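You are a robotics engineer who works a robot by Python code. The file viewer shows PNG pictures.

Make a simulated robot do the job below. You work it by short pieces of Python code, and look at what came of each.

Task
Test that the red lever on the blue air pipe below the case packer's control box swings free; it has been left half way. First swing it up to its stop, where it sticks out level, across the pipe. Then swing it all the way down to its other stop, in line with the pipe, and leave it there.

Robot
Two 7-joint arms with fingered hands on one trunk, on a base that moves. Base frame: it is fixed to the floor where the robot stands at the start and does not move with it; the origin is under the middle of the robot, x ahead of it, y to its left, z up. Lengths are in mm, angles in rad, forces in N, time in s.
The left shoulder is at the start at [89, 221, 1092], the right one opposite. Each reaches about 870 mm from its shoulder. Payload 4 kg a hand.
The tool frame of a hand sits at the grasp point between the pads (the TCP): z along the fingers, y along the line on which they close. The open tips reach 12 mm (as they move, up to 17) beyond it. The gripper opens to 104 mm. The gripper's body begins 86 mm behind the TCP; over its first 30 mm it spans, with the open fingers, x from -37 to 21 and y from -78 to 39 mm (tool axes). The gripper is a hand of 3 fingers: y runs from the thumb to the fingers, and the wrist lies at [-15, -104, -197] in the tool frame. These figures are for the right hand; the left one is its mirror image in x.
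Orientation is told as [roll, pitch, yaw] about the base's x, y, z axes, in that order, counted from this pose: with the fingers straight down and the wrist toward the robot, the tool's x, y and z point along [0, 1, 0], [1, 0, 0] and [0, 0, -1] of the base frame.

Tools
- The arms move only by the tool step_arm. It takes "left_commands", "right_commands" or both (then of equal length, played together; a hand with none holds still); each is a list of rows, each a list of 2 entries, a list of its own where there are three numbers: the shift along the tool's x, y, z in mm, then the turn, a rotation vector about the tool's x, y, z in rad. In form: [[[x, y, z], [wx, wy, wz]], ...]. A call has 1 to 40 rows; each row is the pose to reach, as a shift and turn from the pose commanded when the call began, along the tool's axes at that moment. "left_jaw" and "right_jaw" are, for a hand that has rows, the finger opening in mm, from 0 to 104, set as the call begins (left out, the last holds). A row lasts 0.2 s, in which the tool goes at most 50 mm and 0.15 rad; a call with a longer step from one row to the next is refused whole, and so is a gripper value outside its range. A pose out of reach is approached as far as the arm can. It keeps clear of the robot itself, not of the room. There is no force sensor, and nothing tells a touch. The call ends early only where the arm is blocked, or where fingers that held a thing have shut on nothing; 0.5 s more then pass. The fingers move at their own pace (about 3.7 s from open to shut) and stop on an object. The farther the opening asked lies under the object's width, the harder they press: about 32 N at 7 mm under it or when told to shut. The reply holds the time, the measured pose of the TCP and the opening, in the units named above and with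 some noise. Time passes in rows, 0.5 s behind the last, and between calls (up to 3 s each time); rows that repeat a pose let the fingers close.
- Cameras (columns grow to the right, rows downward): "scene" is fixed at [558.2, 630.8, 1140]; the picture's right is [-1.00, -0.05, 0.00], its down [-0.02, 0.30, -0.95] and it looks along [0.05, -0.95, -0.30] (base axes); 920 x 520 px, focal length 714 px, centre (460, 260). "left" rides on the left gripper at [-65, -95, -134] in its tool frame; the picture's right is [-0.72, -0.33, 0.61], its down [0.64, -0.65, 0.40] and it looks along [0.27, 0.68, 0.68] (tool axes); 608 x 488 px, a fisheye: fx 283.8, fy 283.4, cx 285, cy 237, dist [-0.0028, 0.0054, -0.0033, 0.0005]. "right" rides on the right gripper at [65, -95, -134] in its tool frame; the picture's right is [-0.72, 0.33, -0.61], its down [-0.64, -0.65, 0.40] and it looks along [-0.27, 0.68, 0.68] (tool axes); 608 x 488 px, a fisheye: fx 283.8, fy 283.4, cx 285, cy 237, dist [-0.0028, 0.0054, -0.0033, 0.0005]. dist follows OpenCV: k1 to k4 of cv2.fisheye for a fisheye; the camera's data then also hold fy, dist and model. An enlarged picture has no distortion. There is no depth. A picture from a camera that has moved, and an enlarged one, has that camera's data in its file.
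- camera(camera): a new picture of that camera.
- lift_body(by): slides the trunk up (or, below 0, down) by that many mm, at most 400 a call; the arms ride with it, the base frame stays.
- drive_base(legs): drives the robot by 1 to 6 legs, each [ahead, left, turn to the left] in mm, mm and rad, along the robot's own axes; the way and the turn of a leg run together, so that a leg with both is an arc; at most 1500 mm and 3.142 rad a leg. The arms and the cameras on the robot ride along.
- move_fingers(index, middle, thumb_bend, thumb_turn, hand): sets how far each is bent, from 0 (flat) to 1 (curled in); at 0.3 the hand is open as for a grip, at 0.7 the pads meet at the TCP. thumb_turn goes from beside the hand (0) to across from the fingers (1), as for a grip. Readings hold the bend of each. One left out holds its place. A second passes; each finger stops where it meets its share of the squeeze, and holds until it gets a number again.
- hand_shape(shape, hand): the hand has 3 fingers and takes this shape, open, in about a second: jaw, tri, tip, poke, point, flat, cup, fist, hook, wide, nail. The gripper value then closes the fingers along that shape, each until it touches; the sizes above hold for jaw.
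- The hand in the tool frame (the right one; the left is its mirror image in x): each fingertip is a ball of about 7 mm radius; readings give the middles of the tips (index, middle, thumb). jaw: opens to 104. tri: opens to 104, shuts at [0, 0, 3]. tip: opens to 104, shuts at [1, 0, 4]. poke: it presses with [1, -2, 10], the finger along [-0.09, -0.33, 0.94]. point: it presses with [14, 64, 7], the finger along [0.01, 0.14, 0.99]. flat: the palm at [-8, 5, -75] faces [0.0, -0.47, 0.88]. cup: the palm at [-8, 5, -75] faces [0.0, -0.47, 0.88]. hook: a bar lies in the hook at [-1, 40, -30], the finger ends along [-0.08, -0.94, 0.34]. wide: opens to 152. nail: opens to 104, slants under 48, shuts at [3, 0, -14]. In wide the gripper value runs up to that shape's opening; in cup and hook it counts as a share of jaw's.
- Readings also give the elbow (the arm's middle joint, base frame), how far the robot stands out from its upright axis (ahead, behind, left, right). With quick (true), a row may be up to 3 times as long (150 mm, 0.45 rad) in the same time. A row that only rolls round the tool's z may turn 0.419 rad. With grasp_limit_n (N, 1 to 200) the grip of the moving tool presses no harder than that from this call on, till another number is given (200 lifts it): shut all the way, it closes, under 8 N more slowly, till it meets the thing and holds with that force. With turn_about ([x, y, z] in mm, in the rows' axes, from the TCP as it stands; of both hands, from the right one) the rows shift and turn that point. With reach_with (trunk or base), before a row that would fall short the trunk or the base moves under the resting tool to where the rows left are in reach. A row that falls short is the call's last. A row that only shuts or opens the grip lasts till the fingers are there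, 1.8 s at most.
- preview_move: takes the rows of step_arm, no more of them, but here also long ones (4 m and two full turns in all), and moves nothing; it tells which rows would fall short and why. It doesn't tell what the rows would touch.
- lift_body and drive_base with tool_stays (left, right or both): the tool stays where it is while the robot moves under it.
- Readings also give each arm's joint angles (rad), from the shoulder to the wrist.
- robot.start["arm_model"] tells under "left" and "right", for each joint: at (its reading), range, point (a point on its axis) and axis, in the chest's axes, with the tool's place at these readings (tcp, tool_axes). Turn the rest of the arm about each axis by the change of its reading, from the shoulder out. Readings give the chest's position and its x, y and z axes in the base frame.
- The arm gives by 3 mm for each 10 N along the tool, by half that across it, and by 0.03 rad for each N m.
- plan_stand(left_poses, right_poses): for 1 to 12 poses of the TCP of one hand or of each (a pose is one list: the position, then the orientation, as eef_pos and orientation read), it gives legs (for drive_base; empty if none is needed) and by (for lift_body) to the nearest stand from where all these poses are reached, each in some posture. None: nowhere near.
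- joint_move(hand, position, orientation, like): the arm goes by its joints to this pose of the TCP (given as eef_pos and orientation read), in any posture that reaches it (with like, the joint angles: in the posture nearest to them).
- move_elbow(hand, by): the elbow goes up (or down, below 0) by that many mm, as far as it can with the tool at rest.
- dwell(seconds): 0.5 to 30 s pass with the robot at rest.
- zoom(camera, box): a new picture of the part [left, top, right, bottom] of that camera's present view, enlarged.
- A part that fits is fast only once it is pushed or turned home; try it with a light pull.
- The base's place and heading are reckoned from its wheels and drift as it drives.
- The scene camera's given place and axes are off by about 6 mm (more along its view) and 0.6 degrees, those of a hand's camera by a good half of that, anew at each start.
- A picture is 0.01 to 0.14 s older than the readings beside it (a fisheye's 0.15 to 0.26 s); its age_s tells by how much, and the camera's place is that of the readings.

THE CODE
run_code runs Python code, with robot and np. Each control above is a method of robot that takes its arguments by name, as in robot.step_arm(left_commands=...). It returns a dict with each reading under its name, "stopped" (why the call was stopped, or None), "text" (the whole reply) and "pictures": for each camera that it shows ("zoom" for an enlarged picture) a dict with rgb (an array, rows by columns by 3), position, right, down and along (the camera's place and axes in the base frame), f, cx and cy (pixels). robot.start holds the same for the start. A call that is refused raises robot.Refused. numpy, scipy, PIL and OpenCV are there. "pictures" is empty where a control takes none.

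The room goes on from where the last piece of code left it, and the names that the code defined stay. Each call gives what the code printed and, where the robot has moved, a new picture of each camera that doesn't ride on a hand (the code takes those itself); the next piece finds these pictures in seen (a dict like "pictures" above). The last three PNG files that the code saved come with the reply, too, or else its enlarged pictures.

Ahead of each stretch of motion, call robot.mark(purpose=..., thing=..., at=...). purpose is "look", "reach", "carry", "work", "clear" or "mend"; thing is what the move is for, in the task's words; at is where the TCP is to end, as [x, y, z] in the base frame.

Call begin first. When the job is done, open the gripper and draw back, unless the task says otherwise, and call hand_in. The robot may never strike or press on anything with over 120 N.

Request:
begin()

```text
The code runs in /workdir/runs/start0.
t: 0.0
left_eef_pos: [506.3, 180.5, 1028.2]
left_orientation: [-0.002, 0.001, 0.0]
left_opening: 103.5
left_shape: jaw
left_bend: [0.3, 0.3, 0.3, 0.97]
left_fingertips: [[-5.9, 58.2, 3.9], [10.6, 59.2, 3.3], [-0.4, -59.3, 2.1]]
left_joint angles: [1.225, 1.272, -0.691, 2.217, 1.276, -1.635, 1.152]
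left_elbow: [283.8, 475.8, 1124.5]
right_eef_pos: [577.7, -198.5, 978.4]
right_orientation: [-0.001, 0.003, -0.001]
right_opening: 103.6
right_shape: jaw
right_bend: [0.3, 0.3, 0.3, 0.97]
right_fingertips: [[6.2, 58.4, 2.6], [-10.4, 59.3, 4.2], [0.0, -58.3, 2.0]]
right_joint angles: [1.04, 1.105, -0.623, 2.009, -2.089, 1.593, -2.185]
right_elbow: [302.5, -459.0, 1060.3]
trunk travel left (down, up): [-494.0, 446.0]
robot x, y, heading: [-2.6, 2.1, -0.003]
stands out: [655.0, 332.0, 546.0, 536.0]
chest position: [1.4, 0.0, 1077.9]
chest axes: [[1.0, 0.0, -0.0026], [0.0, 1.0, 0.0], [0.0026, 0.0, 1.0]]
at 0 s; pictures: scene
```

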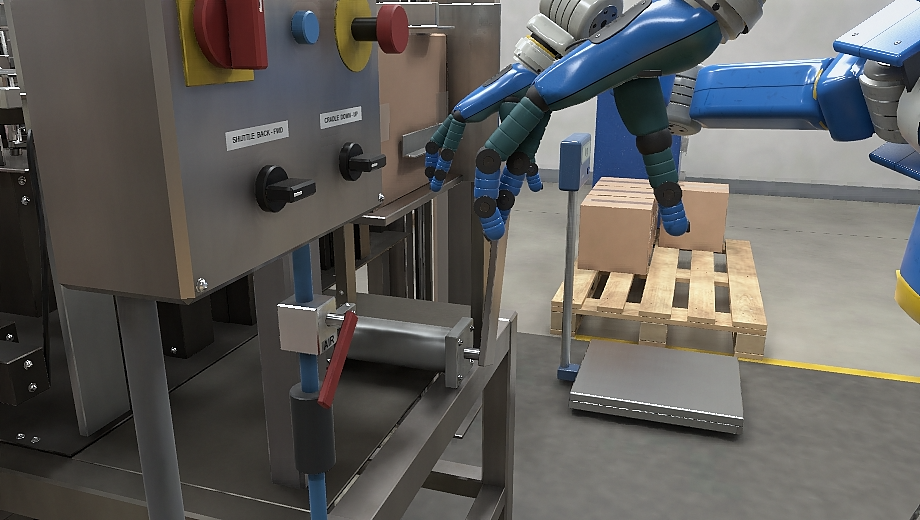

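```python
from PIL import Image
import json
print({k:v for k,v in robot.start.items() if k not in('pictures','text')})
def save(p,n): Image.fromarray(p['rgb']).save(n)
def info(p): print({k:v for k,v in p.items() if k!='rgb'})
S0=robot.start['pictures']['scene']; info(S0)
Z0=robot.zoom(camera='scene',box=[240,270,420,440])['pictures']['zoom']; info(Z0); save(Z0,'z0.png'); print(Z0['rgb'].shape)
L0=robot.camera(camera='left')['pictures']['left']; info(L0); save(L0,'l0.png')
R0=robot.camera(camera='right')['pictures']['right']; info(R0); save(R0,'r0.png')
```

```text
{'stopped': None, 't': 0.0, 'left_eef_pos': [506.3, 180.5, 1028.2], 'left_orientation': [-0.002, 0.001, 0.0], 'left_opening': 103.5, 'left_shape': 'jaw', 'left_bend': [0.3, 0.3, 0.3, 0.97], 'left_fingertips': [[-5.9, 58.2, 3.9], [10.6, 59.2, 3.3], [-0.4, -59.3, 2.1]], 'left_joint angles': [1.225, 1.272, -0.691, 2.217, 1.276, -1.635, 1.152], 'left_elbow': [283.8, 475.8, 1124.5], 'right_eef_pos': [577.7, -198.5, 978.4], 'right_orientation': [-0.001, 0.003, -0.001], 'right_opening': 103.6, 'right_shape': 'jaw', 'right_bend': [0.3, 0.3, 0.3, 0.97], 'right_fingertips': [[6.2, 58.4, 2.6], [-10.4, 59.3, 4.2], [0.0, -58.3, 2.0]], 'right_joint angles': [1.04, 1.105, -0.623, 2.009, -2.089, 1.593, -2.185], 'right_elbow': [302.5, -459.0, 1060.3], 'trunk travel left (down, up)': [-494.0, 446.0], 'robot x, y, heading': [-2.6, 2.1, -0.003], 'stands out': [655.0, 332.0, 546.0, 536.0], 'chest position': [1.4, 0.0, 1077.9], 'chest axes': [[1.0, 0.0, -0.0026], [0.0, 1.0, 0.0], [0.0026, 0.0, 1.0]], 'arm_model': {'left': {'at': [1.22522, 1.27182, -0.69063, 2.21674, 1.27549, -1.63502, 1.15279], 'range': [[-1.15192, 2.96706], [-0.40143, 2.56563], [-2.56563, 2.56563], [0.03491, 2.51327], [-2.86234, 2.86234], [-2.00713, 2.00713], [-3.00197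, 3.00197]], 'point': [[67.2, 155.0, 1.0], [86.7, 221.0, 14.2], [137.6, 302.1, 20.2], [279.0, 476.4, 46.9], [334.4, 394.1, 86.3], [396.2, 195.7, 150.7], [429.4, 195.7, 106.9]], 'axis': [[0.0008, -0.9553, -0.2955], [0.3364, -0.2781, 0.8997], [-0.5303, -0.8455, -0.063], [0.3856, -0.1743, -0.9061], [-0.2837, 0.912, -0.2962], [-0.7277, -0.406, -0.5529], [-0.605, 0.0001, 0.7962]], 'slides': [False, False, False, False, False, False, False], 'tcp': [501.4, 180.6, -46.1], 'tool_axes': [[0.0001, 1.0, -0.0001], [1.0, -0.0001, 0.004], [0.004, -0.0001, -1.0]]}, 'right': {'at': [1.04057, 1.1041, -0.62396, 2.00887, -2.09003, 1.59296, -2.18498], 'range': [[-1.15192, 2.96706], [-0.40143, 2.56563], [-2.56563, 2.56563], [0.03491, 2.51327], [-2.86234, 2.86234], [-2.00713, 2.00713], [-3.00197, 3.00197]], 'point': [[67.2, -155.0, 1.0], [85.1, -222.0, 10.9], [142.6, -298.0, -0.7], [299.9, -459.4, -17.4], [371.6, -390.5, 21.3], [468.5, -212.7, 101.0], [501.8, -212.7, 57.2]], 'axis': [[-0.0008, -0.9553, 0.2955], [-0.5035, -0.255, -0.8255], [0.5989, -0.7917, -0.1208], [-0.2112, -0.3017, 0.9297], [0.4454, 0.817, 0.3663], [-0.6506, 0.5764, -0.4945], [0.6051, 0.0, -0.7962]], 'slides': [False, False, False, False, False, False, False], 'tcp': [573.8, -197.6, -95.8], 'tool_axes': [[0.0002, 1.0, 0.0001], [1.0, -0.0002, 0.0041], [0.0041, 0.0001, -1.0]]}}}
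{'position': array([ 558.2,  630.8, 1140. ]), 'right': array([-0.9987, -0.0507,  0.    ]), 'down': array([-0.0153,  0.3009, -0.9535]), 'along': array([ 0.0483, -0.9523, -0.3013]), 'f': 714.3, 'cx': 460.0, 'cy': 260.0, 'age_s': 0.048}
{'position': array([ 558.2,  630.8, 1140. ]), 'right': array([-0.9987, -0.0507,  0.    ]), 'down': array([-0.0153,  0.3009, -0.9535]), 'along': array([ 0.0483, -0.9523, -0.3013]), 'f': 2185.1, 'cx': 857.6, 'cy': -30.6, 'age_s': 0.048}
(520, 920, 3)
{'position': array([ 410.4,  116.1, 1161.8]), 'right': array([-0.3274, -0.7194, -0.6126]), 'down': array([-0.6526,  0.6411, -0.4039]), 'along': array([ 0.6833,  0.2676, -0.6793]), 'f': 283.8, 'cx': 285.0, 'cy': 237.0, 'fy': 283.4, 'dist': array([-0.0028,  0.0054, -0.0033,  0.0005]), 'model': 'fisheye', 'age_s': 0.166}
{'position': array([ 485.1, -133.4, 1113.4]), 'right': array([ 0.325 , -0.7204,  0.6128]), 'down': array([-0.6535, -0.6394, -0.4051]), 'along': array([ 0.6836, -0.2688, -0.6785]), 'f': 283.8, 'cx': 285.0, 'cy': 237.0, 'fy': 283.4, 'dist': array([-0.0028,  0.0054, -0.0033,  0.0005]), 'model': 'fisheye', 'age_s': 0.221}
at 0 s; pictures: z0.png, l0.png, r0.png
```

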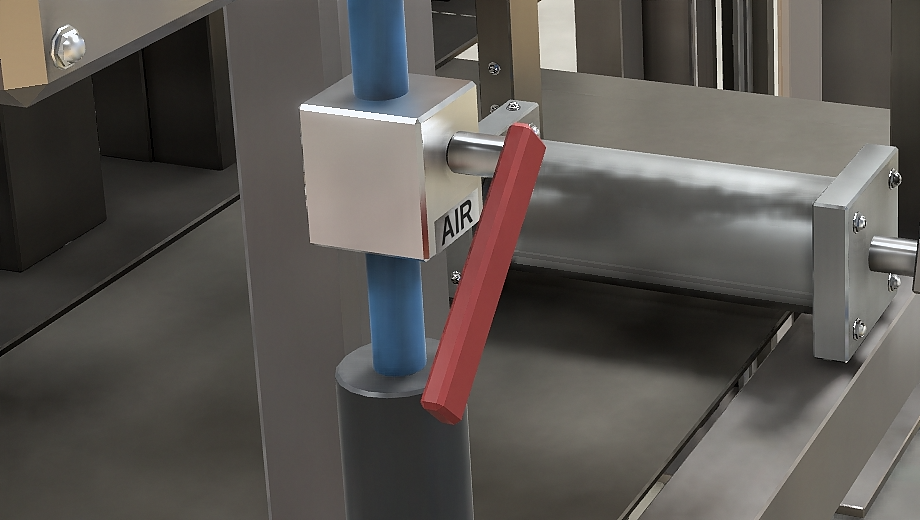

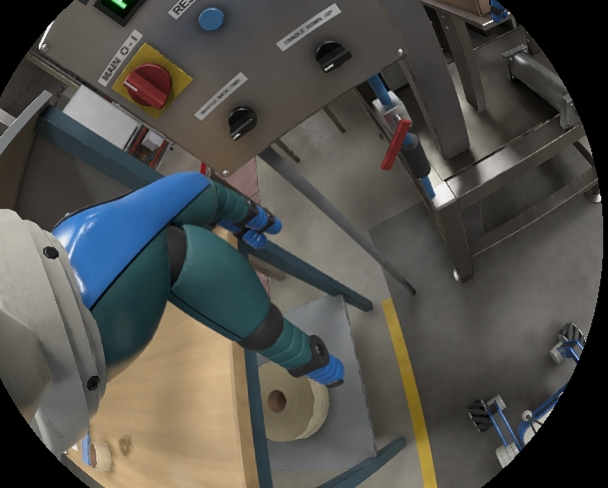

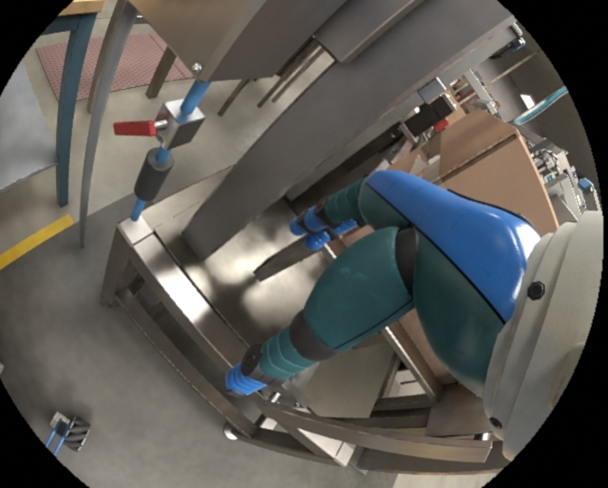

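```python
ZL=robot.zoom(camera='left',box=[350,80,450,190])['pictures']['zoom']; info(ZL); save(ZL,'zl.png'); print(ZL['rgb'].shape)
ZR=robot.zoom(camera='right',box=[100,70,225,190])['pictures']['zoom']; info(ZR); save(ZR,'zr.png')
```

```text
{'position': array([ 410.4,  116.1, 1161.8]), 'right': array([-0.3274, -0.7194, -0.6126]), 'down': array([-0.6526,  0.6411, -0.4039]), 'along': array([ 0.6833,  0.2676, -0.6793]), 'f': 1116.9, 'cx': -246.6, 'cy': 798.2, 'age_s': 0.166}
(608, 608, 3)
{'position': array([ 485.1, -133.4, 1113.4]), 'right': array([ 0.325 , -0.7204,  0.6128]), 'down': array([-0.6535, -0.6394, -0.4051]), 'along': array([ 0.6836, -0.2688, -0.6785]), 'f': 895.9, 'cx': 802.0, 'cy': 742.5, 'age_s': 0.221}
at 0 s; pictures: zl.png, zr.png
```

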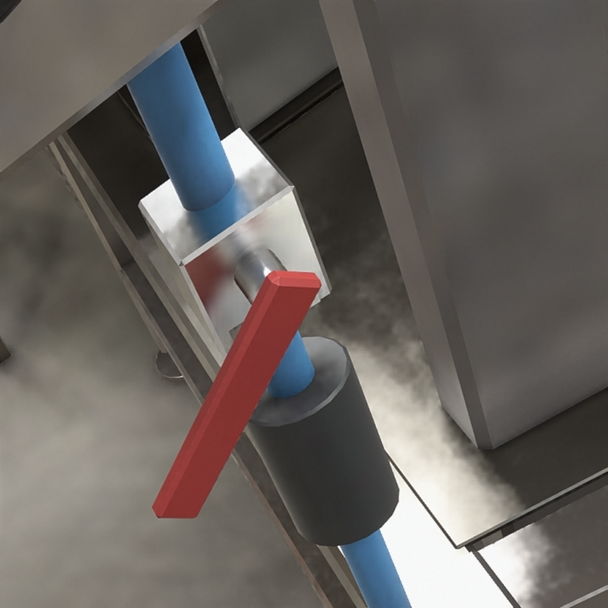

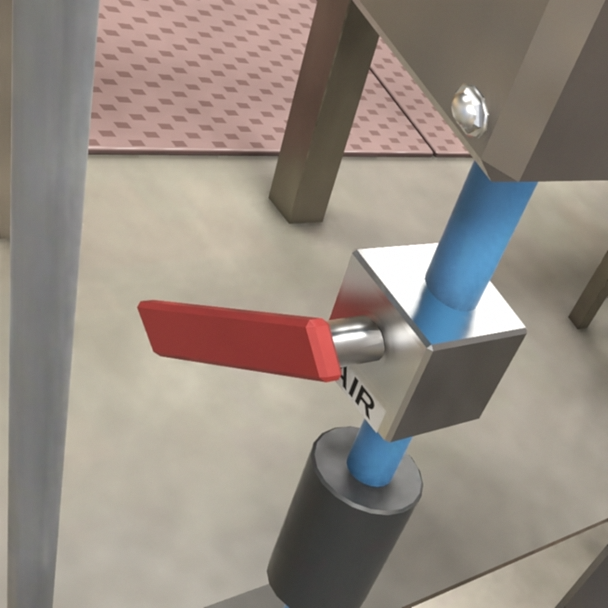

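```python
def ray(p,u,v):
    if p.get('model')=='fisheye':
        import cv2
        K=np.array([[p['f'],0,p['cx']],[0,p['fy'],p['cy']],[0,0,1]])
        x,y=cv2.fisheye.undistortPoints(np.array([[[u,v]]],float),K,np.array(p['dist']))[0,0]
    else:
        x=(u-p['cx'])/p['f']; y=(v-p['cy'])/p['f']
    d=p['right']*x+p['down']*y+p['along']; return np.array(p['position']),d/np.linalg.norm(d)
def tri(obs):
    A=np.zeros((3,3));b=np.zeros(3);rs=[]
    for p,u,v in obs:
        o,d=ray(p,u,v);M=np.eye(3)-np.outer(d,d);A+=M;b+=M@o;rs.append((o,M))
    X=np.linalg.solve(A,b); return X,[round(float(np.linalg.norm(M@(X-o))),1) for o,M in rs]
def proj(p,X):
    d=np.array(X)-p['position'];x,y,z=d@p['right'],d@p['down'],d@p['along']
    if p.get('model')=='fisheye':
        r=np.hypot(x,y);th=np.arctan2(r,z);k=p['dist'];td=th*(1+k[0]*th**2+k[1]*th**4+k[2]*th**6+k[3]*th**8)
        return np.array([p['cx']+p['f']*td*x/r,p['cy']+p['fy']*td*y/r])
    return np.array([p['cx']+p['f']*x/z,p['cy']+p['f']*y/z])
np.set_printoptions(precision=3,suppress=True)
P={}
for n,o in {
'TFL':[(Z0,419,121),(ZL,183,262),(ZR,356,251)],
'TFR':[(Z0,476,83),(ZL,293,187),(ZR,431,347)],
'TBL':[(Z0,300,106),(ZL,139,203)],
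'TBR':[(ZL,240,128),(ZR,526,331)],
'BFR':[(ZL,331,290),(ZR,388,440)],
'tip':[(Z0,442,412),(ZL,175,512),(ZR,148,328)],
'top':[(Z0,527,132),(ZL,295,278),(ZR,322,349)],
'boxscrewR':[(S0,381,198),(L0,400,52),(R0,197,68)],
'boxscrewL':[(S0,201,285),(L0,226,169)],
'knobL':[(S0,306,188),(L0,238,131)],
'knobR':[(S0,380,161),(L0,339,57)],
}.items():
    P[n],e=tri(o);print(n,P[n],e)
    if len(o)==3:
        print('   ',tri(o[:2]),tri(o[1:]),tri(o[::2]))
```

```text
TFL [734.461  -4.402 891.064] [7.0, 2.7, 5.6]
    (array([730.241,  -0.568, 891.661]), [4.1, 4.1]) (array([742.225,  -4.26 , 889.001]), [1.5, 1.5]) (array([733.495,  -6.345, 890.556]), [6.1, 6.1])
TFR [724.562 -40.324 890.756] [7.4, 2.9, 5.9]
    (array([720.   , -35.657, 891.577]), [4.3, 4.3]) (array([732.936, -40.794, 888.229]), [1.6, 1.6]) (array([723.462, -42.318, 890.344]), [6.5, 6.5])
TBL [770.742 -10.664 891.891] [3.9, 3.9]
TBR [775.468 -52.09  887.86 ] [1.3, 1.3]
BFR [733.17  -41.049 840.21 ] [1.2, 1.2]
tip [719.767  43.272 814.155] [6.0, 2.9, 3.5]
    (array([717.177,  45.22 , 814.974]), [4.3, 4.3]) (array([724.498,  43.431, 813.212]), [0.1, 0.1]) (array([718.756,  42.461, 813.082]), [4.7, 4.7])
top [703.334 -20.708 880.444] [6.1, 2.6, 4.5]
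    (array([699.691, -17.001, 881.543]), [3.7, 3.7]) (array([709.848, -20.829, 878.177]), [0.9, 0.9]) (array([702.322, -22.395, 879.97 ]), [5.1, 5.1])
boxscrewR [675.486 -45.843 992.929] [7.7, 3.9, 6.0]
    (array([670.527, -39.365, 993.469]), [4.5, 4.5]) (array([684.059, -46.246, 991.949]), [1.5, 1.5]) (array([673.435, -49.118, 992.685]), [6.3, 6.3])
boxscrewL [745.365 213.511 993.082] [4.7, 4.7]
knobL [ 689.213  155.581 1043.064] [3.6, 3.6]
knobR [ 658.144   31.644 1041.276] [4.1, 4.1]
at 0 s; pictures: none, as the robot has not moved
```

```python
from scipy.spatial.transform import Rotation as Rot
from PIL import ImageDraw
B=np.array([[0,1,0],[1,0,0],[0,0,-1.]]).T
def Rof(o): return Rot.from_euler('xyz',o).as_matrix()@B
def Oof(R): return Rot.from_matrix(R@B.T).as_euler('xyz')
def tips(r,h): return np.array(r[h+'_eef_pos'])+np.array(r[h+'_fingertips'])@Rof(r[h+'_orientation']).T
def over(p,pts,n,col='yellow',s=1):
    im=Image.fromarray(p['rgb']); im=im.resize((im.width*s,im.height*s),Image.LANCZOS); d=ImageDraw.Draw(im)
    for X in pts:
        u,v=proj(p,X)*s; d.line([u-5,v,u+5,v],fill=col); d.line([u,v-5,u,v+5],fill=col)
    im.save(n)
T=np.vstack([tips(robot.start,'left'),tips(robot.start,'right')]);print(T)
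ZA=robot.zoom(camera='scene',box=[400,130,600,250])['pictures']['zoom']; over(ZA,T,'za.png')
ZB=robot.zoom(camera='scene',box=[580,140,780,260])['pictures']['zoom']; over(ZB,T,'zb.png')
print([proj(ZA,t) for t in T],proj(ZB,T[2]))
print('table foot',tri([(L0,370,306),(R0,63,204)]))
print('post foot',tri([(L0,413,291),(R0,82,247)]))
print('post top',tri([(L0,266,153),(S0,137,330)]))
print('table corner',tri([(L0,238,262),(R0,103,3)]))
```

```text
[[ 564.496  174.592 1024.254]
 [ 565.497  191.093 1024.82 ]
 [ 446.998  180.096 1026.16 ]
 [ 636.098 -192.361  975.619]
 [ 636.977 -208.963  974.033]
 [ 519.394 -198.444  976.575]]
[array([397.712, 385.298]), array([389.062, 409.17 ]), array([1191.484,  391.887]), array([153.359, 222.6  ]), array([155.78 , 216.437]), array([585.498, 219.009])] [411.484 348.587]
table foot (array([895.206, 357.443,  10.548]), [1.8, 1.8])
post foot (array([826.429, 166.294,   4.614]), [4.8, 4.8])
post top (array([812.759, 169.612, 935.93 ]), [2.0, 2.0])
table corner (array([892.801, 385.169, 797.527]), [56.6, 56.6])
at 0 s; pictures: za.png, zb.png
```

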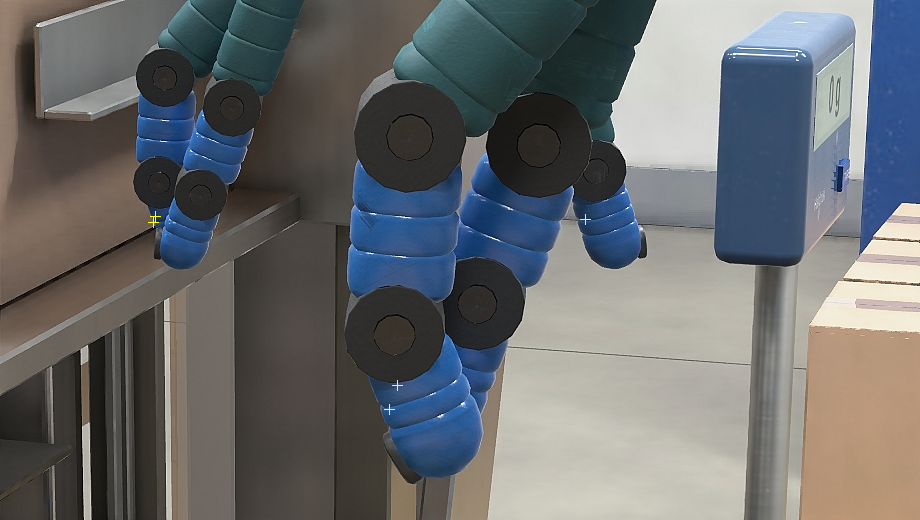

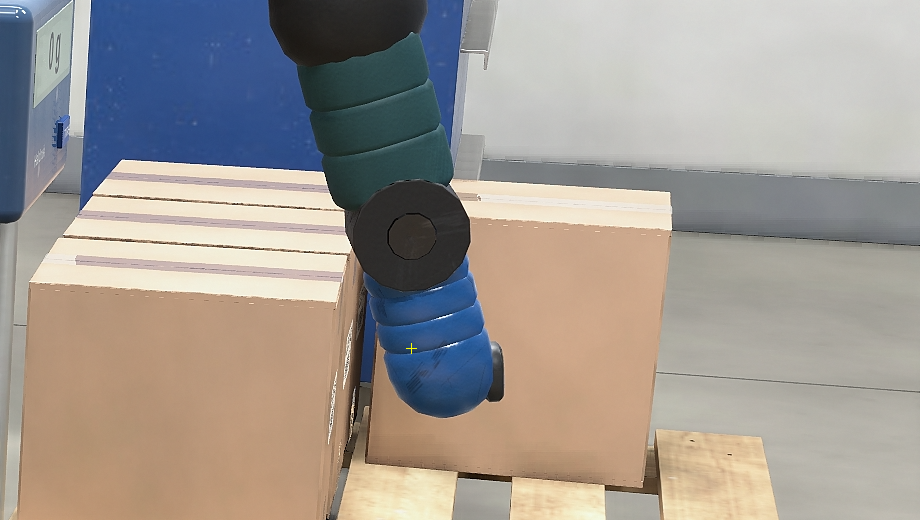

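```python
from scipy.optimize import least_squares
def adj(p,d):
    q=dict(p);R=Rot.from_rotvec(d[3:]).as_matrix();q['position']=p['position']+d[:3]
    for k in('right','down','along'):q[k]=R@p[k]
    return q
cam={id(p):0 for p in(S0,Z0,ZA,ZB)};cam.update({id(L0):1,id(ZL):1,id(R0):2,id(ZR):2})
known=[(ZA,437,433,T[1]),(ZB,440,372,T[2]),(ZA,184,245,T[3]),(ZA,613,243,T[5])]
cube={(0,1,0):[(Z0,419,121),(ZL,183,262),(ZR,356,251)],(0,-1,0):[(Z0,476,83),(ZL,293,187),(ZR,431,347)],
(1,1,0):[(Z0,300,106),(ZL,139,203)],(1,-1,0):[(ZL,240,128),(ZR,526,331)],(0,-1,1):[(ZL,331,290),(ZR,388,440)],
(0,1,1):[(Z0,427,260)],(1,1,1):[(Z0,309,242)],(1,-1,1):[(ZR,480,418)]}
free={'tip':[(Z0,442,412),(ZL,175,512),(ZR,148,328)],'top':[(Z0,527,132),(ZL,295,278),(ZR,322,349)],
'sR':[(S0,381,198),(L0,400,52),(R0,197,68)],'sL':[(S0,201,285),(L0,226,169)],'kL':[(S0,306,188),(L0,238,131)],'kR':[(S0,380,161),(L0,339,57)]}
def res(x):
    D=x[:18].reshape(3,6);r=[]
    r+=list(D[0]/[5,7,5,.008,.008,.008]);r+=list(D[1]/[3,3,3,.005,.005,.005]);r+=list(D[2]/[3,3,3,.005,.005,.005])
    for p,u,v,X in known:r+=list((proj(adj(p,D[0]),X)-[u,v])/8)
    c=x[18:21];a,w,dp,h=x[21:25];ax=np.array([np.cos(a),np.sin(a),0]);lf=np.array([-np.sin(a),np.cos(a),0])
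    for k,o in cube.items():
        X=c+ax*dp*k[0]+lf*w/2*k[1]-np.array([0,0,h*k[2]])
        for p,u,v in o:r+=list((proj(adj(p,D[cam[id(p)]]),X)-[u,v])/1.5)
    for i,(k,o) in enumerate(free.items()):
        X=x[25+3*i:28+3*i]
        for p,u,v in o:r+=list((proj(adj(p,D[cam[id(p)]]),X)-[u,v])/(5 if k[0]=='k' else 1 if k[0]=='s' else 2.5))
    return np.array(r)
x0=np.r_[np.zeros(18),730,-22,890,-.26,38,40,48,np.concatenate([tri(o)[0] for o in free.values()])]
s=least_squares(res,x0);x=s.x;D0=x[:18].reshape(3,6)
sd=np.sqrt(np.diag(np.linalg.inv(s.jac.T@s.jac)))
print(s.cost,D0,x[18:25],sd[18:25],sep='\n')
F={k:x[25+3*i:28+3*i] for i,k in enumerate(free)};print(F)
a=x[21];AX=np.array([np.cos(a),np.sin(a),0]);LF=np.array([-np.sin(a),np.cos(a),0]);UP=np.array([0,0,1.]);C0=x[18:21]
for k in F:print(k,(F[k]-C0)@np.array([AX,LF,UP]).T)
```

```text
13.645684262592162
[[ 4.808  6.119  3.009 -0.005  0.003  0.005]
 [-2.883 -0.31   0.439 -0.003 -0.001 -0.   ]
 [-0.792  1.051 -3.834 -0.     0.001  0.   ]]
[732.975 -23.315 889.359  -0.258  37.864  43.329  47.782]
[1.776 2.5   1.668 0.007 0.398 0.469 0.481]
{'tip': array([722.34 ,  42.632, 812.485]), 'top': array([705.988, -21.764, 879.354]), 'sR': array([678.733, -47.117, 992.324]), 'sL': array([752.183, 214.623, 991.728]), 'kL': array([ 696.307,  155.677, 1043.294]), 'kR': array([ 665.639,   27.558, 1041.499])}
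tip [-27.132  61.04  -76.874]
top [-26.488  -5.397 -10.005]
sR [-46.359 -36.871 102.965]
sL [-42.227 234.948 102.369]
kL [-81.187 163.681 153.934]
kR [-78.099  31.979 152.14 ]
at 0 s; pictures: none, as the robot has not moved
```

```python
import cv2
from scipy.spatial import ConvexHull
def redc(p,near=None):
    im=p['rgb'].astype(float);m=((im[...,0]>1.7*im[...,1])&(im[...,0]>1.6*im[...,2])&(im[...,0]>60)).astype(np.uint8)
    m=cv2.morphologyEx(m,cv2.MORPH_CLOSE,np.ones((3,3)))
    cs,_=cv2.findContours(m,cv2.RETR_EXTERNAL,cv2.CHAIN_APPROX_NONE);c=max(cs,key=cv2.contourArea);return c[:,0,:].astype(float)
def levpts(piv,th,L,b,w,t,ch,a=a):
    ax=np.array([np.cos(a),np.sin(a),0]);lf=np.array([-np.sin(a),np.cos(a),0])
    er=np.cos(th)*lf-np.sin(th)*UP;et=np.sin(th)*lf+np.cos(th)*UP;out=[]
    for r,sr in((L,1),(-b,-1)):
        for sy in(1,-1):
            for sz in(1,-1):
                for k in range(3):
                    q=np.array([r-sr*ch*(k!=0),sy*(w/2-ch*(k!=1)),sz*(t/2-ch*(k!=2))]);out.append(piv+q[0]*er+q[1]*et+q[2]*ax)
    return np.array(out)
def sil(p,c,pts):
    uv=np.array([proj(p,X) for X in pts]);h=ConvexHull(uv);return (c@h.equations[:,:2].T+h.equations[:,2]).max(1)
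views=[(adj(p,D0[cam[id(p)]]),redc(p)[::4]) for p in(Z0,ZL,ZR)]
def r2(y):
    piv=C0+AX*y[0]+UP*y[1];pts=levpts(piv,*y[2:]);return np.concatenate([sil(p,c,pts) for p,c in views])
s2=least_squares(r2,[-27,-15.6,.78,86,9,18,9,2],loss='soft_l1');print(s2.x,np.std(s2.fun),np.degrees(s2.x[2]))
PIV=C0+AX*s2.x[0]+UP*s2.x[1];TH0=s2.x[2];LEV=s2.x[3:];print(PIV)
def pose(th,r=62,back=0,piv=None):
    piv=PIV if piv is None else piv
    er=np.cos(th)*LF-np.sin(th)*UP;et=np.sin(th)*LF+np.cos(th)*UP
    return piv+r*er-back*AX,np.array([er,et,AX]).T
def rows(cur,poses):
    p0,R0_=cur;return [[list(map(float,R0_.T@(p-p0))),list(map(float,Rot.from_matrix(R0_.T@R).as_rotvec()))] for p,R in poses]
cur=(np.array(robot.start['left_eef_pos']),Rof(robot.start['left_orientation']))
seq=[pose(TH0,back=60),pose(TH0),pose(TH0/2),pose(-.05),pose(.4),pose(.8),pose(1.2),pose(1.63)]
print(robot.preview_move(left_commands=rows(cur,seq))['text'])
print(robot.plan_stand(left_poses=[list(p)+list(Oof(R)) for p,R in seq])['text'])
for p,R in seq:print(p,Oof(R),p+R@[15,-104,-197])
```

```text
[-25.582 -16.747   0.783  86.542   8.762  16.95    7.669   1.519] 0.53388520269219 44.836240280100526
[708.242 -16.778 872.612]
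left hand would fall short: row 7, 8 (row 7: joint 7 at its end (1 is at the shoulder); short by 4.0 mm and 0.07 rad; another posture of the arm reaches the last pose; with reach_with the robot looks for a place from which the rows are in reach)
left fingertips at the last pose, as now bent (base frame): [[725.0, 36.0, 815.0], [725.0, 35.0, 798.0], [694.0, -77.0, 816.0]]
legs: []
by: -200.0
[661.467  41.059 828.897] [-1.571 -0.788  1.312] [454.988  30.785 744.571]
[719.476  25.728 828.897] [-1.571 -0.788  1.312] [512.996  15.454 744.571]
[722.886  38.633 848.967] [-1.571 -1.18   1.312] [525.835  64.031 747.107]
[724.064  43.089 875.71 ] [ 1.571 -1.521 -1.829] [538.76  112.935 772.59 ]
[722.833  38.432 848.468] [-1.571 -1.171  1.312] [525.555  62.971 746.836]
[719.279  24.984 828.136] [-1.571 -0.771  1.312] [512.426  13.296 744.918]
[713.982   4.942 814.825] [-1.571 -0.371  1.312] [500.143 -33.18  763.16 ]
[707.304 -20.325 810.72 ] [-1.571  0.059  1.312] [490.09  -71.218 801.9  ]
at 0 s; pictures: scene
```

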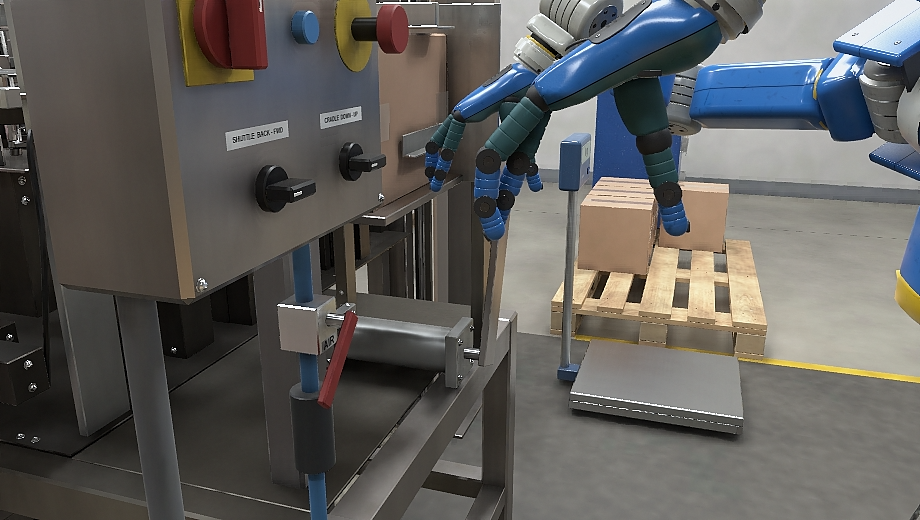

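```python
AM=robot.start['arm_model'];CH=np.array(robot.start['chest position']);CA=np.array(robot.start['chest axes']).T
def fk(h,q,dz=0):
    m=AM[h];R=np.eye(3);t=np.zeros(3);ax=[];pt=[]
    for i in range(7):
        a_=np.array(m['axis'][i]);a_=a_/np.linalg.norm(a_);p=np.array(m['point'][i]);ax.append(CA@R@a_);pt.append(CH+dz*UP+CA@(R@p+t))
        Ri=Rot.from_rotvec(a_*(q[i]-m['at'][i])).as_matrix();t=t+R@(p-Ri@p);R=R@Ri
    P_=CH+dz*UP+CA@(R@np.array(m['tcp'])+t);RR=CA@R@np.array(m['tool_axes']).T
    J=np.array([np.r_[np.cross(a_,P_-p)/300,a_] for a_,p in zip(ax,pt)]).T
    return P_,RR,J,np.array(pt)
def track(h,q,seq,dz=0,n=15):
    q=np.array(q,float);rg=np.array(AM[h]['range']);out=[]
    for p,R in seq:
        p0,R0_,_,_=fk(h,q,dz);w=Rot.from_matrix(R@R0_.T).as_rotvec()
        for s_ in np.linspace(0,1,n+1)[1:]:
            pt=p0+(p-p0)*s_;Rt=Rot.from_rotvec(w*s_).as_matrix()@R0_
            for it in range(4):
                P_,RR,J,pts=fk(h,q,dz);e=np.r_[(pt-P_)/300,Rot.from_matrix(Rt@RR.T).as_rotvec()]
                q=np.clip(q+J.T@np.linalg.solve(J@J.T+1e-4*np.eye(6),e),rg[:,0],rg[:,1])
        out.append((q.copy(),np.linalg.norm(e),pts[3],np.linalg.svd(J)[1][-1]))
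    return out
print(fk('left',AM['left']['at'])[:2])
for dz in(0,-100,-200,-300):
    print('left',dz)
    for o in track('left',AM['left']['at'],seq,dz):print(o[0],round(o[1],3),o[2].round(),round(o[3],2))
flip=np.diag([-1,-1,1.])
for nm,f in(('same',np.eye(3)),('flip',flip)):
  for dz in(0,-200):
    print('right',nm,dz)
    for o in track('right',AM['right']['at'],[(p,R@f) for p,R in seq],dz):print(o[0],round(o[1],3),o[2].round(),round(o[3],2))
```

```text
(array([ 502.68 ,  180.6  , 1030.496]), array([[ 0.   ,  1.   ,  0.001],
       [ 1.   , -0.   , -0.   ],
       [-0.   ,  0.001, -1.   ]]))
left 0
[ 0.639  0.342 -1.134  1.334 -1.337 -1.409  2.808] 0.0 [282. 284. 840.] 0.36
[ 0.763  0.219 -1.111  1.032 -1.315 -1.335  2.933] 0.0 [312. 238. 859.] 0.28
[ 0.809  0.356 -1.211  1.086 -1.429 -1.294  2.741] 0.0 [323. 277. 877.] 0.29
[ 0.883  0.519 -1.31   1.196 -1.534 -1.189  2.493] 0.0 [336. 320. 911.] 0.31
[ 0.808  0.352 -1.209  1.084 -1.426 -1.296  2.745] 0.0 [323. 276. 877.] 0.29
[ 0.762  0.214 -1.107  1.031 -1.309 -1.336  2.941] 0.0 [311. 237. 858.] 0.28
[ 0.672  0.055 -0.881  1.033 -1.292 -1.272  3.002] 0.075 [287. 195. 837.] 0.29
[ 0.531 -0.202 -0.505  1.092 -1.396 -1.081  3.002] 0.128 [241. 131. 820.] 0.29
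left -100
[ 0.742  0.465 -1.105  1.629 -1.158 -1.431  2.571] 0.0 [309. 315. 775.] 0.43
[ 0.846  0.367 -1.084  1.368 -1.133 -1.346  2.674] 0.0 [334. 278. 791.] 0.38
[ 0.906  0.517 -1.185  1.411 -1.232 -1.261  2.508] 0.0 [343. 318. 819.] 0.37
[ 1.002  0.679 -1.286  1.48  -1.323 -1.12   2.306] 0.0 [350. 357. 863.] 0.36
[ 0.905  0.513 -1.183  1.41  -1.23  -1.264  2.511] 0.0 [342. 317. 819.] 0.37
[ 0.844  0.361 -1.08   1.367 -1.128 -1.35   2.681] 0.0 [333. 276. 790.] 0.38
[ 0.803  0.214 -0.965  1.35  -1.01  -1.403  2.835] 0.0 [323. 235. 771.] 0.39
[ 0.777  0.069 -0.824  1.365 -0.871 -1.434  2.98 ] 0.0 [312. 193. 761.] 0.4
left -200
[ 0.898  0.555 -1.064  1.819 -0.951 -1.481  2.391] 0.0 [341. 331. 725.] 0.47
[ 0.983  0.47  -1.052  1.567 -0.93  -1.38   2.486] 0.0 [360. 298. 738.] 0.43
[ 1.05   0.632 -1.156  1.606 -1.012 -1.253  2.338] 0.0 [363. 340. 774.] 0.41
[ 1.157  0.799 -1.262  1.648 -1.091 -1.069  2.169] 0.0 [361. 376. 823.] 0.37
[ 1.048  0.629 -1.154  1.605 -1.01  -1.256  2.341] 0.0 [363. 339. 773.] 0.41
[ 0.981  0.462 -1.048  1.566 -0.926 -1.385  2.493] 0.0 [360. 296. 737.] 0.43
[ 0.942  0.293 -0.927  1.533 -0.832 -1.483  2.644] 0.0 [355. 249. 713.] 0.45
[ 0.926  0.119 -0.777  1.509 -0.721 -1.556  2.804] 0.0 [347. 198. 701.] 0.46
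left -300
[ 1.088  0.627 -1.007  1.917 -0.724 -1.53   2.261] 0.0 [370. 335. 688.] 0.5
[ 1.155  0.546 -1.01   1.667 -0.719 -1.411  2.35 ] 0.0 [384. 306. 698.] 0.47
[ 1.219  0.718 -1.117  1.702 -0.784 -1.238  2.212] 0.0 [377. 349. 735.] 0.43
[ 1.328  0.884 -1.225  1.72  -0.858 -1.003  2.064] 0.0 [365. 384. 784.] 0.37
[ 1.217  0.714 -1.115  1.701 -0.783 -1.242  2.215] 0.0 [378. 348. 734.] 0.43
[ 1.153  0.539 -1.006  1.665 -0.715 -1.418  2.357] 0.0 [384. 304. 697.] 0.47
[ 1.122  0.355 -0.88   1.615 -0.644 -1.556  2.509] 0.0 [385. 252. 672.] 0.49
[ 1.123  0.163 -0.72   1.555 -0.561 -1.664  2.684] 0.0 [380. 196. 661.] 0.49
right same 0
[ 1.717 -0.164 -2.566  1.328 -2.862  1.799 -1.058] 0.2 [ 368.  -62. 1070.] 0.41
[ 1.637 -0.119 -2.566  1.124 -2.862  1.634 -1.048] 0.3 [ 376.  -82. 1051.] 0.35
[ 1.531 -0.16  -2.566  0.888 -2.862  1.718 -0.836] 0.191 [ 368.  -80. 1017.] 0.26
[ 1.445 -0.219 -2.566  0.63  -2.862  1.761 -0.592] 0.017 [354. -72. 989.] 0.16
[ 1.533 -0.159 -2.566  0.894 -2.862  1.716 -0.841] 0.194 [ 368.  -80. 1018.] 0.26
[ 1.642 -0.117 -2.566  1.135 -2.862  1.629 -1.057] 0.304 [ 376.  -82. 1053.] 0.36
[ 1.77  -0.079 -2.566  1.358 -2.862  1.487 -1.28 ] 0.384 [ 379.  -80. 1095.] 0.44
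[ 1.901 -0.012 -2.566  1.547 -2.862  1.274 -1.573] 0.411 [ 380.  -86. 1141.] 0.47
right same -200
[ 2.257  0.077 -2.535  1.767 -2.862  1.685 -1.066] 0.071 [ 341.  -83. 1053.] 0.55
[ 2.195  0.065 -2.566  1.584 -2.862  1.54  -1.004] 0.121 [ 349.  -82. 1036.] 0.52
[ 2.1    0.068 -2.515  1.429 -2.862  1.691 -0.845] 0.0 [ 364.  -90. 1010.] 0.47
[ 2.015  0.071 -2.348  1.258 -2.798  1.819 -0.654] 0.0 [373. -94. 987.] 0.4
[ 2.102  0.068 -2.519  1.433 -2.862  1.688 -0.848] 0.001 [ 364.  -90. 1011.] 0.47
[ 2.2    0.065 -2.566  1.591 -2.862  1.532 -1.012] 0.128 [ 349.  -82. 1037.] 0.52
[ 2.301  0.1   -2.566  1.737 -2.862  1.333 -1.217] 0.264 [ 332.  -83. 1068.] 0.49
[ 2.356  0.271 -2.566  1.846 -2.862  1.064 -1.624] 0.325 [ 326. -127. 1104.] 0.42
right flip 0
[ 1.285 -0.055 -1.416  0.933 -2.862  1.833  1.094] 0.007 [ 368. -111.  978.] 0.27
[ 1.332 -0.141 -1.402  0.59  -2.855  1.597  1.006] 0.0 [359. -82. 988.] 0.15
[ 1.312  0.017 -1.266  0.896 -2.847  1.556  1.256] 0.0 [ 380. -129.  994.] 0.26
[ 1.249  0.177 -1.142  1.19  -2.862  1.446  1.528] 0.003 [ 390. -183.  989.] 0.38
[ 1.324  0.017 -1.289  0.89  -2.824  1.554  1.262] 0.0 [ 381. -128.  997.] 0.26
[ 1.339 -0.148 -1.43   0.575 -2.83   1.595  1.002] 0.0 [358. -80. 989.] 0.14
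[ 1.29  -0.401 -1.608  0.035 -2.862  1.437  0.684] 0.014 [325. -43. 968.] 0.03
[ 1.337 -0.022 -1.825  0.82  -2.837  1.965  0.555] 0.023 [311. -45. 942.] 0.01
right flip -200
[ 1.518  0.095 -1.14   1.199 -2.841  2.007  0.831] 0.115 [ 397. -133.  866.] 0.37
[ 1.555  0.076 -1.148  0.96  -2.838  1.901  0.766] 0.0 [ 395. -123.  877.] 0.28
[ 1.529  0.114 -0.972  1.055 -2.82   1.814  0.989] 0.0 [ 400. -138.  877.] 0.32
[ 1.457  0.176 -0.792  1.229 -2.82   1.705  1.229] 0.0 [ 404. -166.  864.] 0.39
[ 1.531  0.113 -0.977  1.053 -2.819  1.816  0.985] 0.0 [ 400. -138.  877.] 0.32
[ 1.556  0.076 -1.157  0.957 -2.838  1.904  0.756] 0.0 [ 395. -123.  877.] 0.28
[ 1.561  0.085 -1.358  0.956 -2.862  1.993  0.522] 0.001 [ 396. -125.  873.] 0.28
[ 1.637  0.147 -1.681  1.059 -2.759  2.007  0.333] 0.071 [ 401. -139.  893.] 0.31
at 0 s; pictures: none, as the robot has not moved
```

```python
curR=(np.array(robot.start['right_eef_pos']),Rof(robot.start['right_orientation']))
for o in track('right',AM['right']['at'],[(curR[0]+UP*d,curR[1]) for d in(50,100,150,200,250)]):print(o[0],round(o[1],3),o[2].round())
print(robot.preview_move(right_commands=[[[0,0,-d],[0,0,0]] for d in(50,100,150,200,250)])['text'])
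Sa,La,Ra=adj(S0,D0[0]),adj(L0,D0[1]),adj(R0,D0[2])
print('pipe foot',tri([(La,432,196),(Ra,134,219)]))
print('frame corner',tri([(La,437,211),(Ra,118,224)]))
print('cyl end',tri([(La,570,112),(Sa,455,352)]))
print('cyl back',tri([(La,515,62),(Sa,340,330)]))
def onz(p,u,v,z):
    o,d=ray(p,u,v);return o+d*(z-o[2])/d[2]
z=tri([(La,432,196),(Ra,134,219)])[0][2]
print('rail',onz(Sa,516,315,z),onz(Sa,385,500,z),onz(Ra,345,466,z))
Image.fromarray(R0['rgb']).resize((1216,976),Image.LANCZOS).save('r0b.png')
Image.fromarray(L0['rgb']).resize((1216,976),Image.LANCZOS).save('l0b.png')
ZC=robot.zoom(camera='scene',box=[300,150,640,450])['pictures']['zoom'];save(ZC,'zc.png')
```

```text
[ 1.143  1.098 -0.595  1.947 -2.016  1.667 -2.222] 0.0 [ 312. -451. 1083.]
[ 1.253  1.087 -0.573  1.875 -1.956  1.743 -2.257] 0.0 [ 322. -441. 1108.]
[ 1.37   1.067 -0.563  1.781 -1.914  1.815 -2.299] 0.0 [ 331. -428. 1134.]
[ 1.494  1.04  -0.564  1.665 -1.89   1.882 -2.35 ] 0.0 [ 338. -412. 1163.]
[ 1.626  1.005 -0.578  1.524 -1.885  1.939 -2.413] 0.0 [ 342. -393. 1194.]
every row is in reach
right fingertips at the last pose, as now bent (base frame): [[636.0, -192.0, 1227.0], [637.0, -209.0, 1226.0], [519.0, -198.0, 1228.0]]
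pipe foot (array([755.631, -30.784, 600.469]), [1.1, 1.1])
frame corner (array([723.66 , -14.076, 594.769]), [1.4, 1.4])
cyl end (array([ 624.792, -419.342,  655.61 ]), [4.0, 4.0])
cyl back (array([ 831.812, -493.598,  659.929]), [0.0, 0.0])
rail [ 521.951 -733.264  600.469] [ 694.704 -107.498  600.469] [ 524.907 -757.346  600.469]
at 0 s; pictures: scene, r0b.png, l0b.png, zc.png
```

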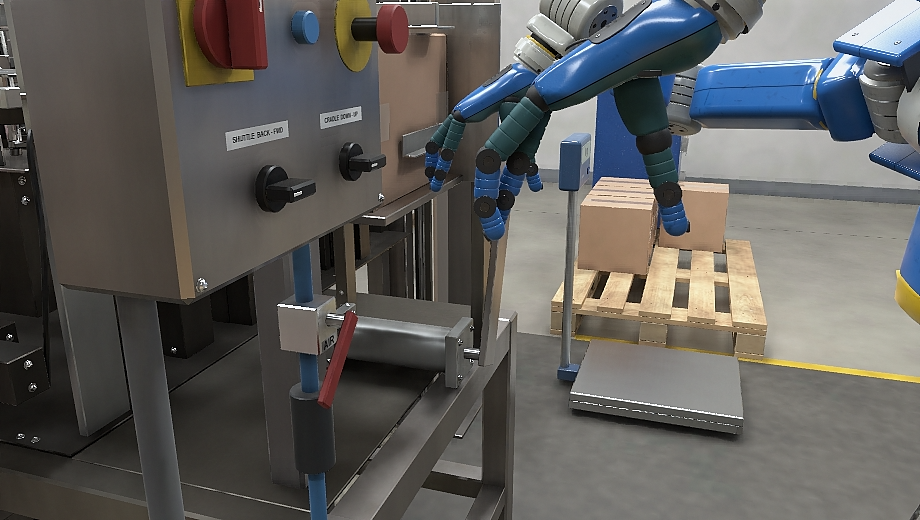

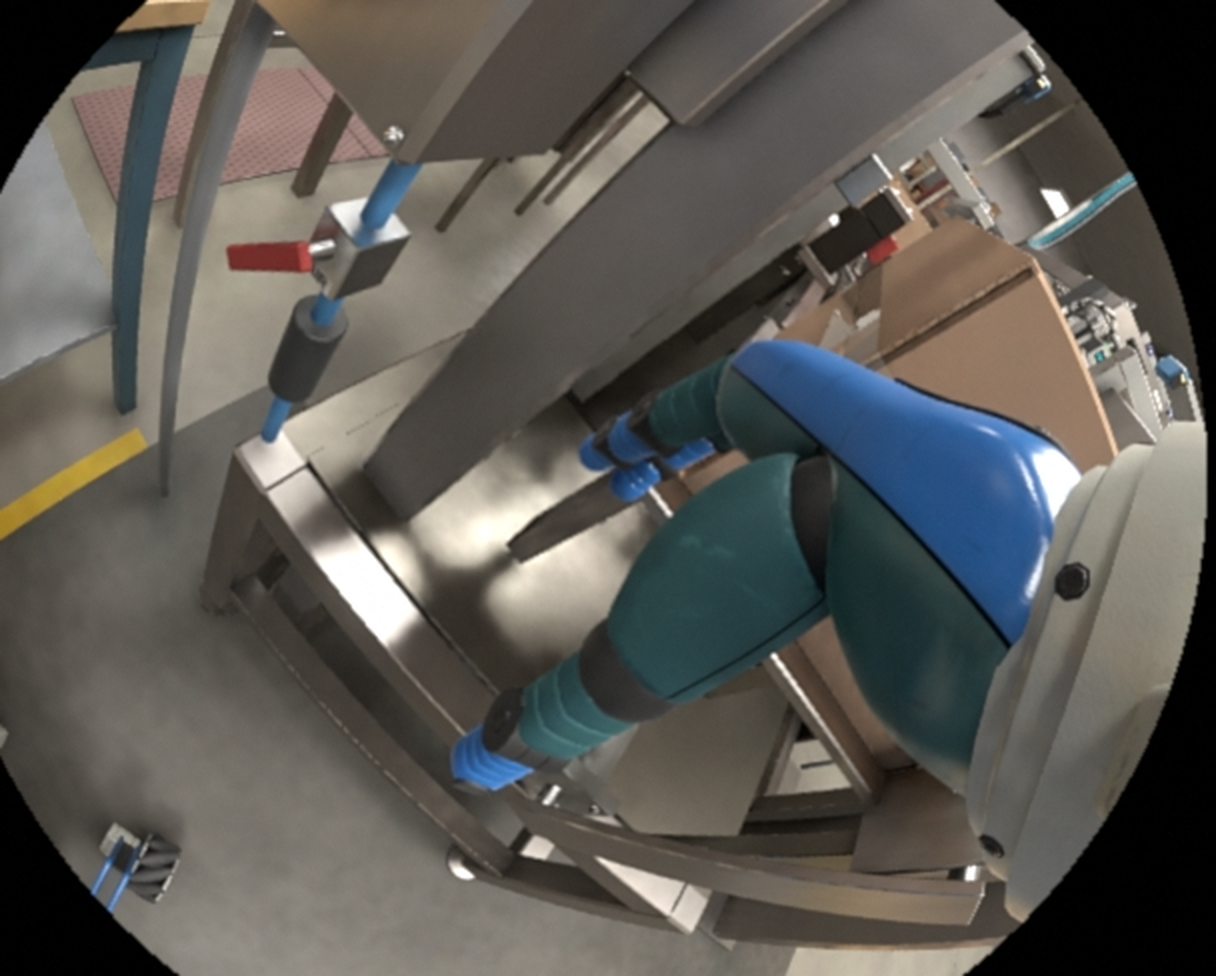

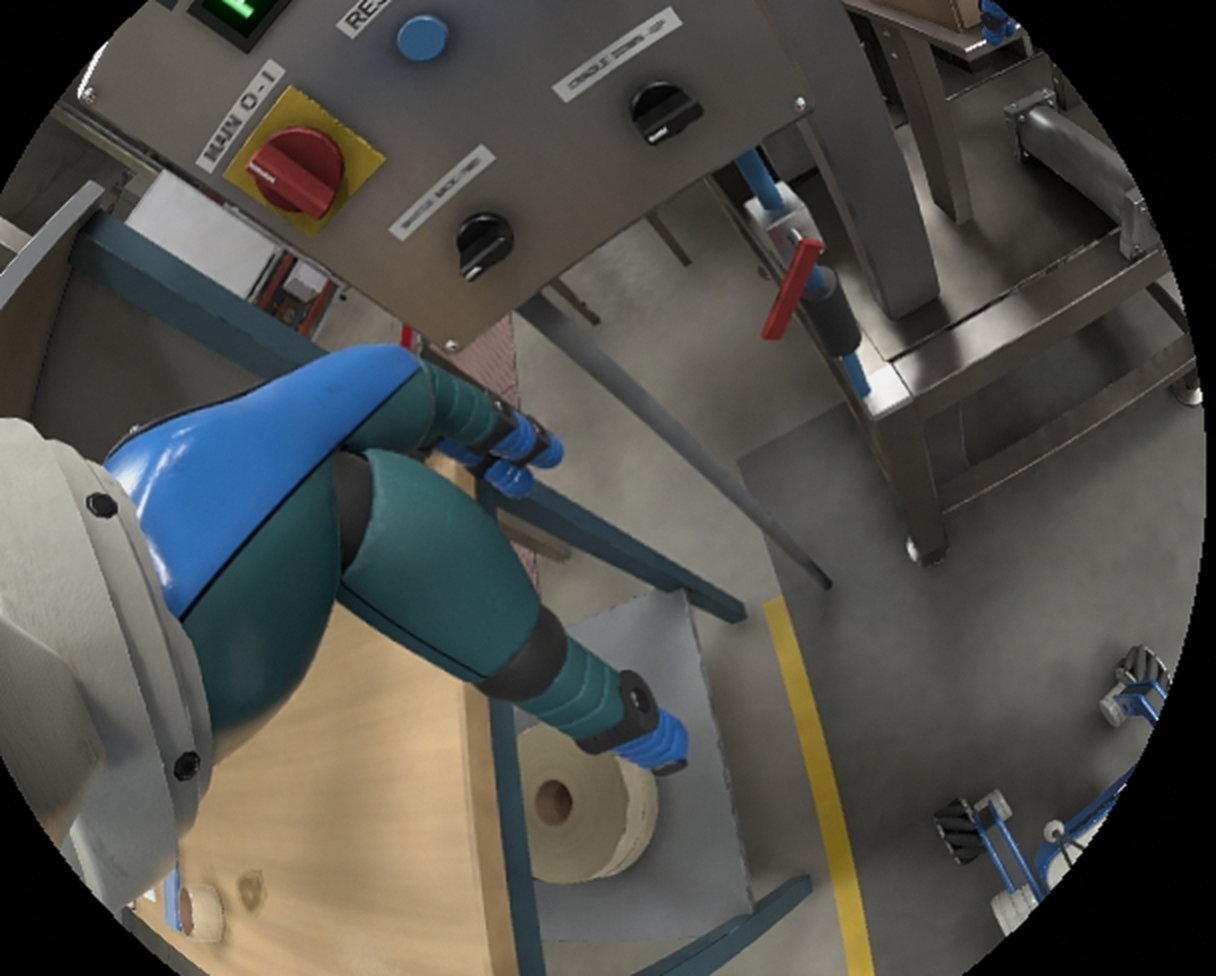

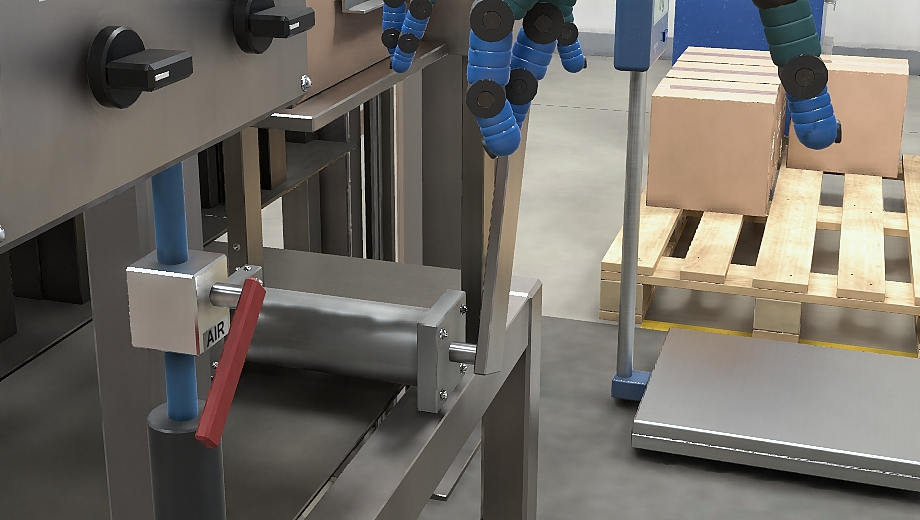

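```python
print('far foot',onz(La,370,308,0),'near foot',onz(La,404,443,0))
for z in(750,800,850,900,950):
    print(z,[onz(La,u,v,z).round() for u,v in((237,240),(245,350),(250,420),(257,485))],onz(Ra,102,11,z).round())
print('corner',tri([(La,237,242),(Ra,102,11)]))
print('bar foot',tri([(Sa,487,364),(Ra,262,407)]))
for v in(240,200,170):
    print('bar top',tri([(Sa,487+(364-v)*.085,v),(Ra,490,450)]))
```

```text
far foot [891.892 361.113   0.   ] near foot [302.429 512.555  -0.   ]
750 [array([929., 397., 750.]), array([655., 466., 750.]), array([516., 508., 750.]), array([386., 546., 750.])] [1019.  454.  750.]
800 [array([866., 363., 800.]), array([625., 423., 800.]), array([503., 460., 800.]), array([389., 494., 800.])] [945. 373. 800.]
850 [array([802., 329., 850.]), array([595., 381., 850.]), array([490., 413., 850.]), array([391., 442., 850.])] [870. 291. 850.]
900 [array([739., 295., 900.]), array([565., 338., 900.]), array([477., 365., 900.]), array([394., 390., 900.])] [796. 210. 900.]
950 [array([676., 261., 950.]), array([535., 296., 950.]), array([463., 318., 950.]), array([396., 338., 950.])] [722. 128. 950.]
corner (array([941.56 , 394.281, 769.797]), [27.6, 27.6])
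bar foot (array([ 578.244, -433.384,  632.449]), [2.2, 2.2])
bar top (array([ 534.637, -269.261,  983.852]), [95.3, 95.3])
bar top (array([ 564.159, -749.604,  900.457]), [62.2, 62.2])
bar top (array([ 565.876, -813.162,  917.182]), [33.4, 33.4])
at 0 s; pictures: none, as the robot has not moved
```

```python
q0=np.array(AM['left']['at'])
pre=pose(TH0,back=75)
ql=track('left',[0.639,0.342,-1.134,1.334,1.80,1.409,-0.33],[pre])[0][0];print(ql)
for o in track('left',ql,[pre]+seq[1:]+[pose(1.57,back=120)]):print(o[0],round(o[1],3),o[2].round(),round(o[3],2))
Vf=np.array([AX,LF,UP])
hp=np.array([[0,0,0],[0,74,11],[0,-68,11],[0,70,-50],[-65,-95,-134]])
for s_ in np.linspace(0,1,13):
    p,R,J,pts=fk('left',q0+(ql-q0)*s_)
    W=(p+hp@R.T-PIV)@Vf.T
    print(round(s_,2),p.round(),'elbow',pts[3].round(),'valve frame',W[0].round(),W[1].round(),W[2].round(),'z',R[:,2].round(2))
```

```text
[ 0.61   0.367 -1.14   1.396  1.795  1.425 -0.358]
[ 0.61   0.367 -1.14   1.396  1.795  1.425 -0.358] 0.0 [275. 294. 836.] 0.38
[ 0.763  0.22  -1.11   1.032  1.826  1.334 -0.208] 0.0 [312. 238. 859.] 0.28
[ 0.808  0.356 -1.21   1.086  1.712  1.293 -0.401] 0.0 [323. 277. 877.] 0.29
[ 0.882  0.519 -1.309  1.196  1.607  1.188 -0.648] 0.0 [336. 320. 910.] 0.31
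[ 0.808  0.352 -1.208  1.085  1.715  1.295 -0.396] 0.0 [323. 276. 877.] 0.29
[ 0.762  0.214 -1.106  1.031  1.832  1.335 -0.2  ] 0.0 [311. 237. 858.] 0.28
[ 0.727  0.097 -0.991  1.035  1.965  1.339 -0.042] 0.0 [300. 203. 848.] 0.29
[ 0.694 -0.005 -0.857  1.1    2.123  1.318  0.082] 0.0 [288. 175. 841.] 0.32
[ 0.417  0.172 -0.987  1.604  2.016  1.493 -0.093] 0.0 [219. 245. 793.] 0.43
0.0 [ 503.  181. 1030.] elbow [ 281.  476. 1124.] valve frame [-249.  138.  158.] [-178.  157.  147.] [-315.  121.  147.] z [ 0. -0. -1.]
0.08 [ 517.  121. 1006.] elbow [ 295.  467. 1101.] valve frame [-220.   84.  133.] [-146.   85.  122.] [-288.   80.  123.] z [-0.05 -0.16 -0.99]
0.17 [527.  65. 991.] elbow [ 307.  456. 1077.] valve frame [-196.   33.  118.] [-123.   18.  112.] [-263.   39.  104.] z [-0.08 -0.33 -0.94]
0.25 [537.  16. 984.] elbow [ 316.  444. 1052.] valve frame [-174.  -12.  111.] [-103.  -36.  115.] [-238.   -1.   90.] z [-0.1  -0.5  -0.86]
0.33 [550. -24. 983.] elbow [ 322.  431. 1026.] valve frame [-152.  -47.  111.] [-84. -75. 127.] [-212.  -36.   80.] z [-0.09 -0.66 -0.75]
0.42 [566. -52. 985.] elbow [326. 417. 999.] valve frame [-128.  -71.  112.] [-64. -95. 142.] [-184.  -65.   72.] z [-0.05 -0.79 -0.61]
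0.5 [587. -69. 985.] elbow [326. 402. 973.] valve frame [-104.  -81.  112.] [-43. -96. 153.] [-154.  -85.   66.] z [ 0.04 -0.89 -0.45]
0.58 [611. -72. 980.] elbow [324. 387. 947.] valve frame [-80. -79. 108.] [-23. -81. 156.] [-123.  -95.   57.] z [ 0.17 -0.94 -0.29]
0.67 [634. -64. 967.] elbow [319. 370. 922.] valve frame [-59. -65.  95.] [ -8. -52. 148.] [-94. -94.  42.] z [ 0.34 -0.93 -0.14]
0.75 [654. -46. 945.] elbow [311. 352. 898.] valve frame [-45. -42.  72.] [ -2. -16. 127.] [-70. -81.  21.] z [ 0.52 -0.85 -0.04]
0.83 [665. -20. 913.] elbow [301. 334. 876.] valve frame [-41. -14.  40.] [-8. 24. 95.] [-54. -60.  -9.] z [ 0.71 -0.71  0.03]
0.92 [663.  11. 873.] elbow [289. 314. 855.] valve frame [-51.  16.   0.] [-28.  63.  54.] [-51. -33. -48.] z [ 0.86 -0.5   0.04]
1.0 [647.  45. 829.] elbow [275. 294. 836.] valve frame [-75.  44. -44.] [-64.  96.   9.] [-64.  -4. -92.] z [ 0.97 -0.26 -0.  ]
at 0 s; pictures: none, as the robot has not moved
```

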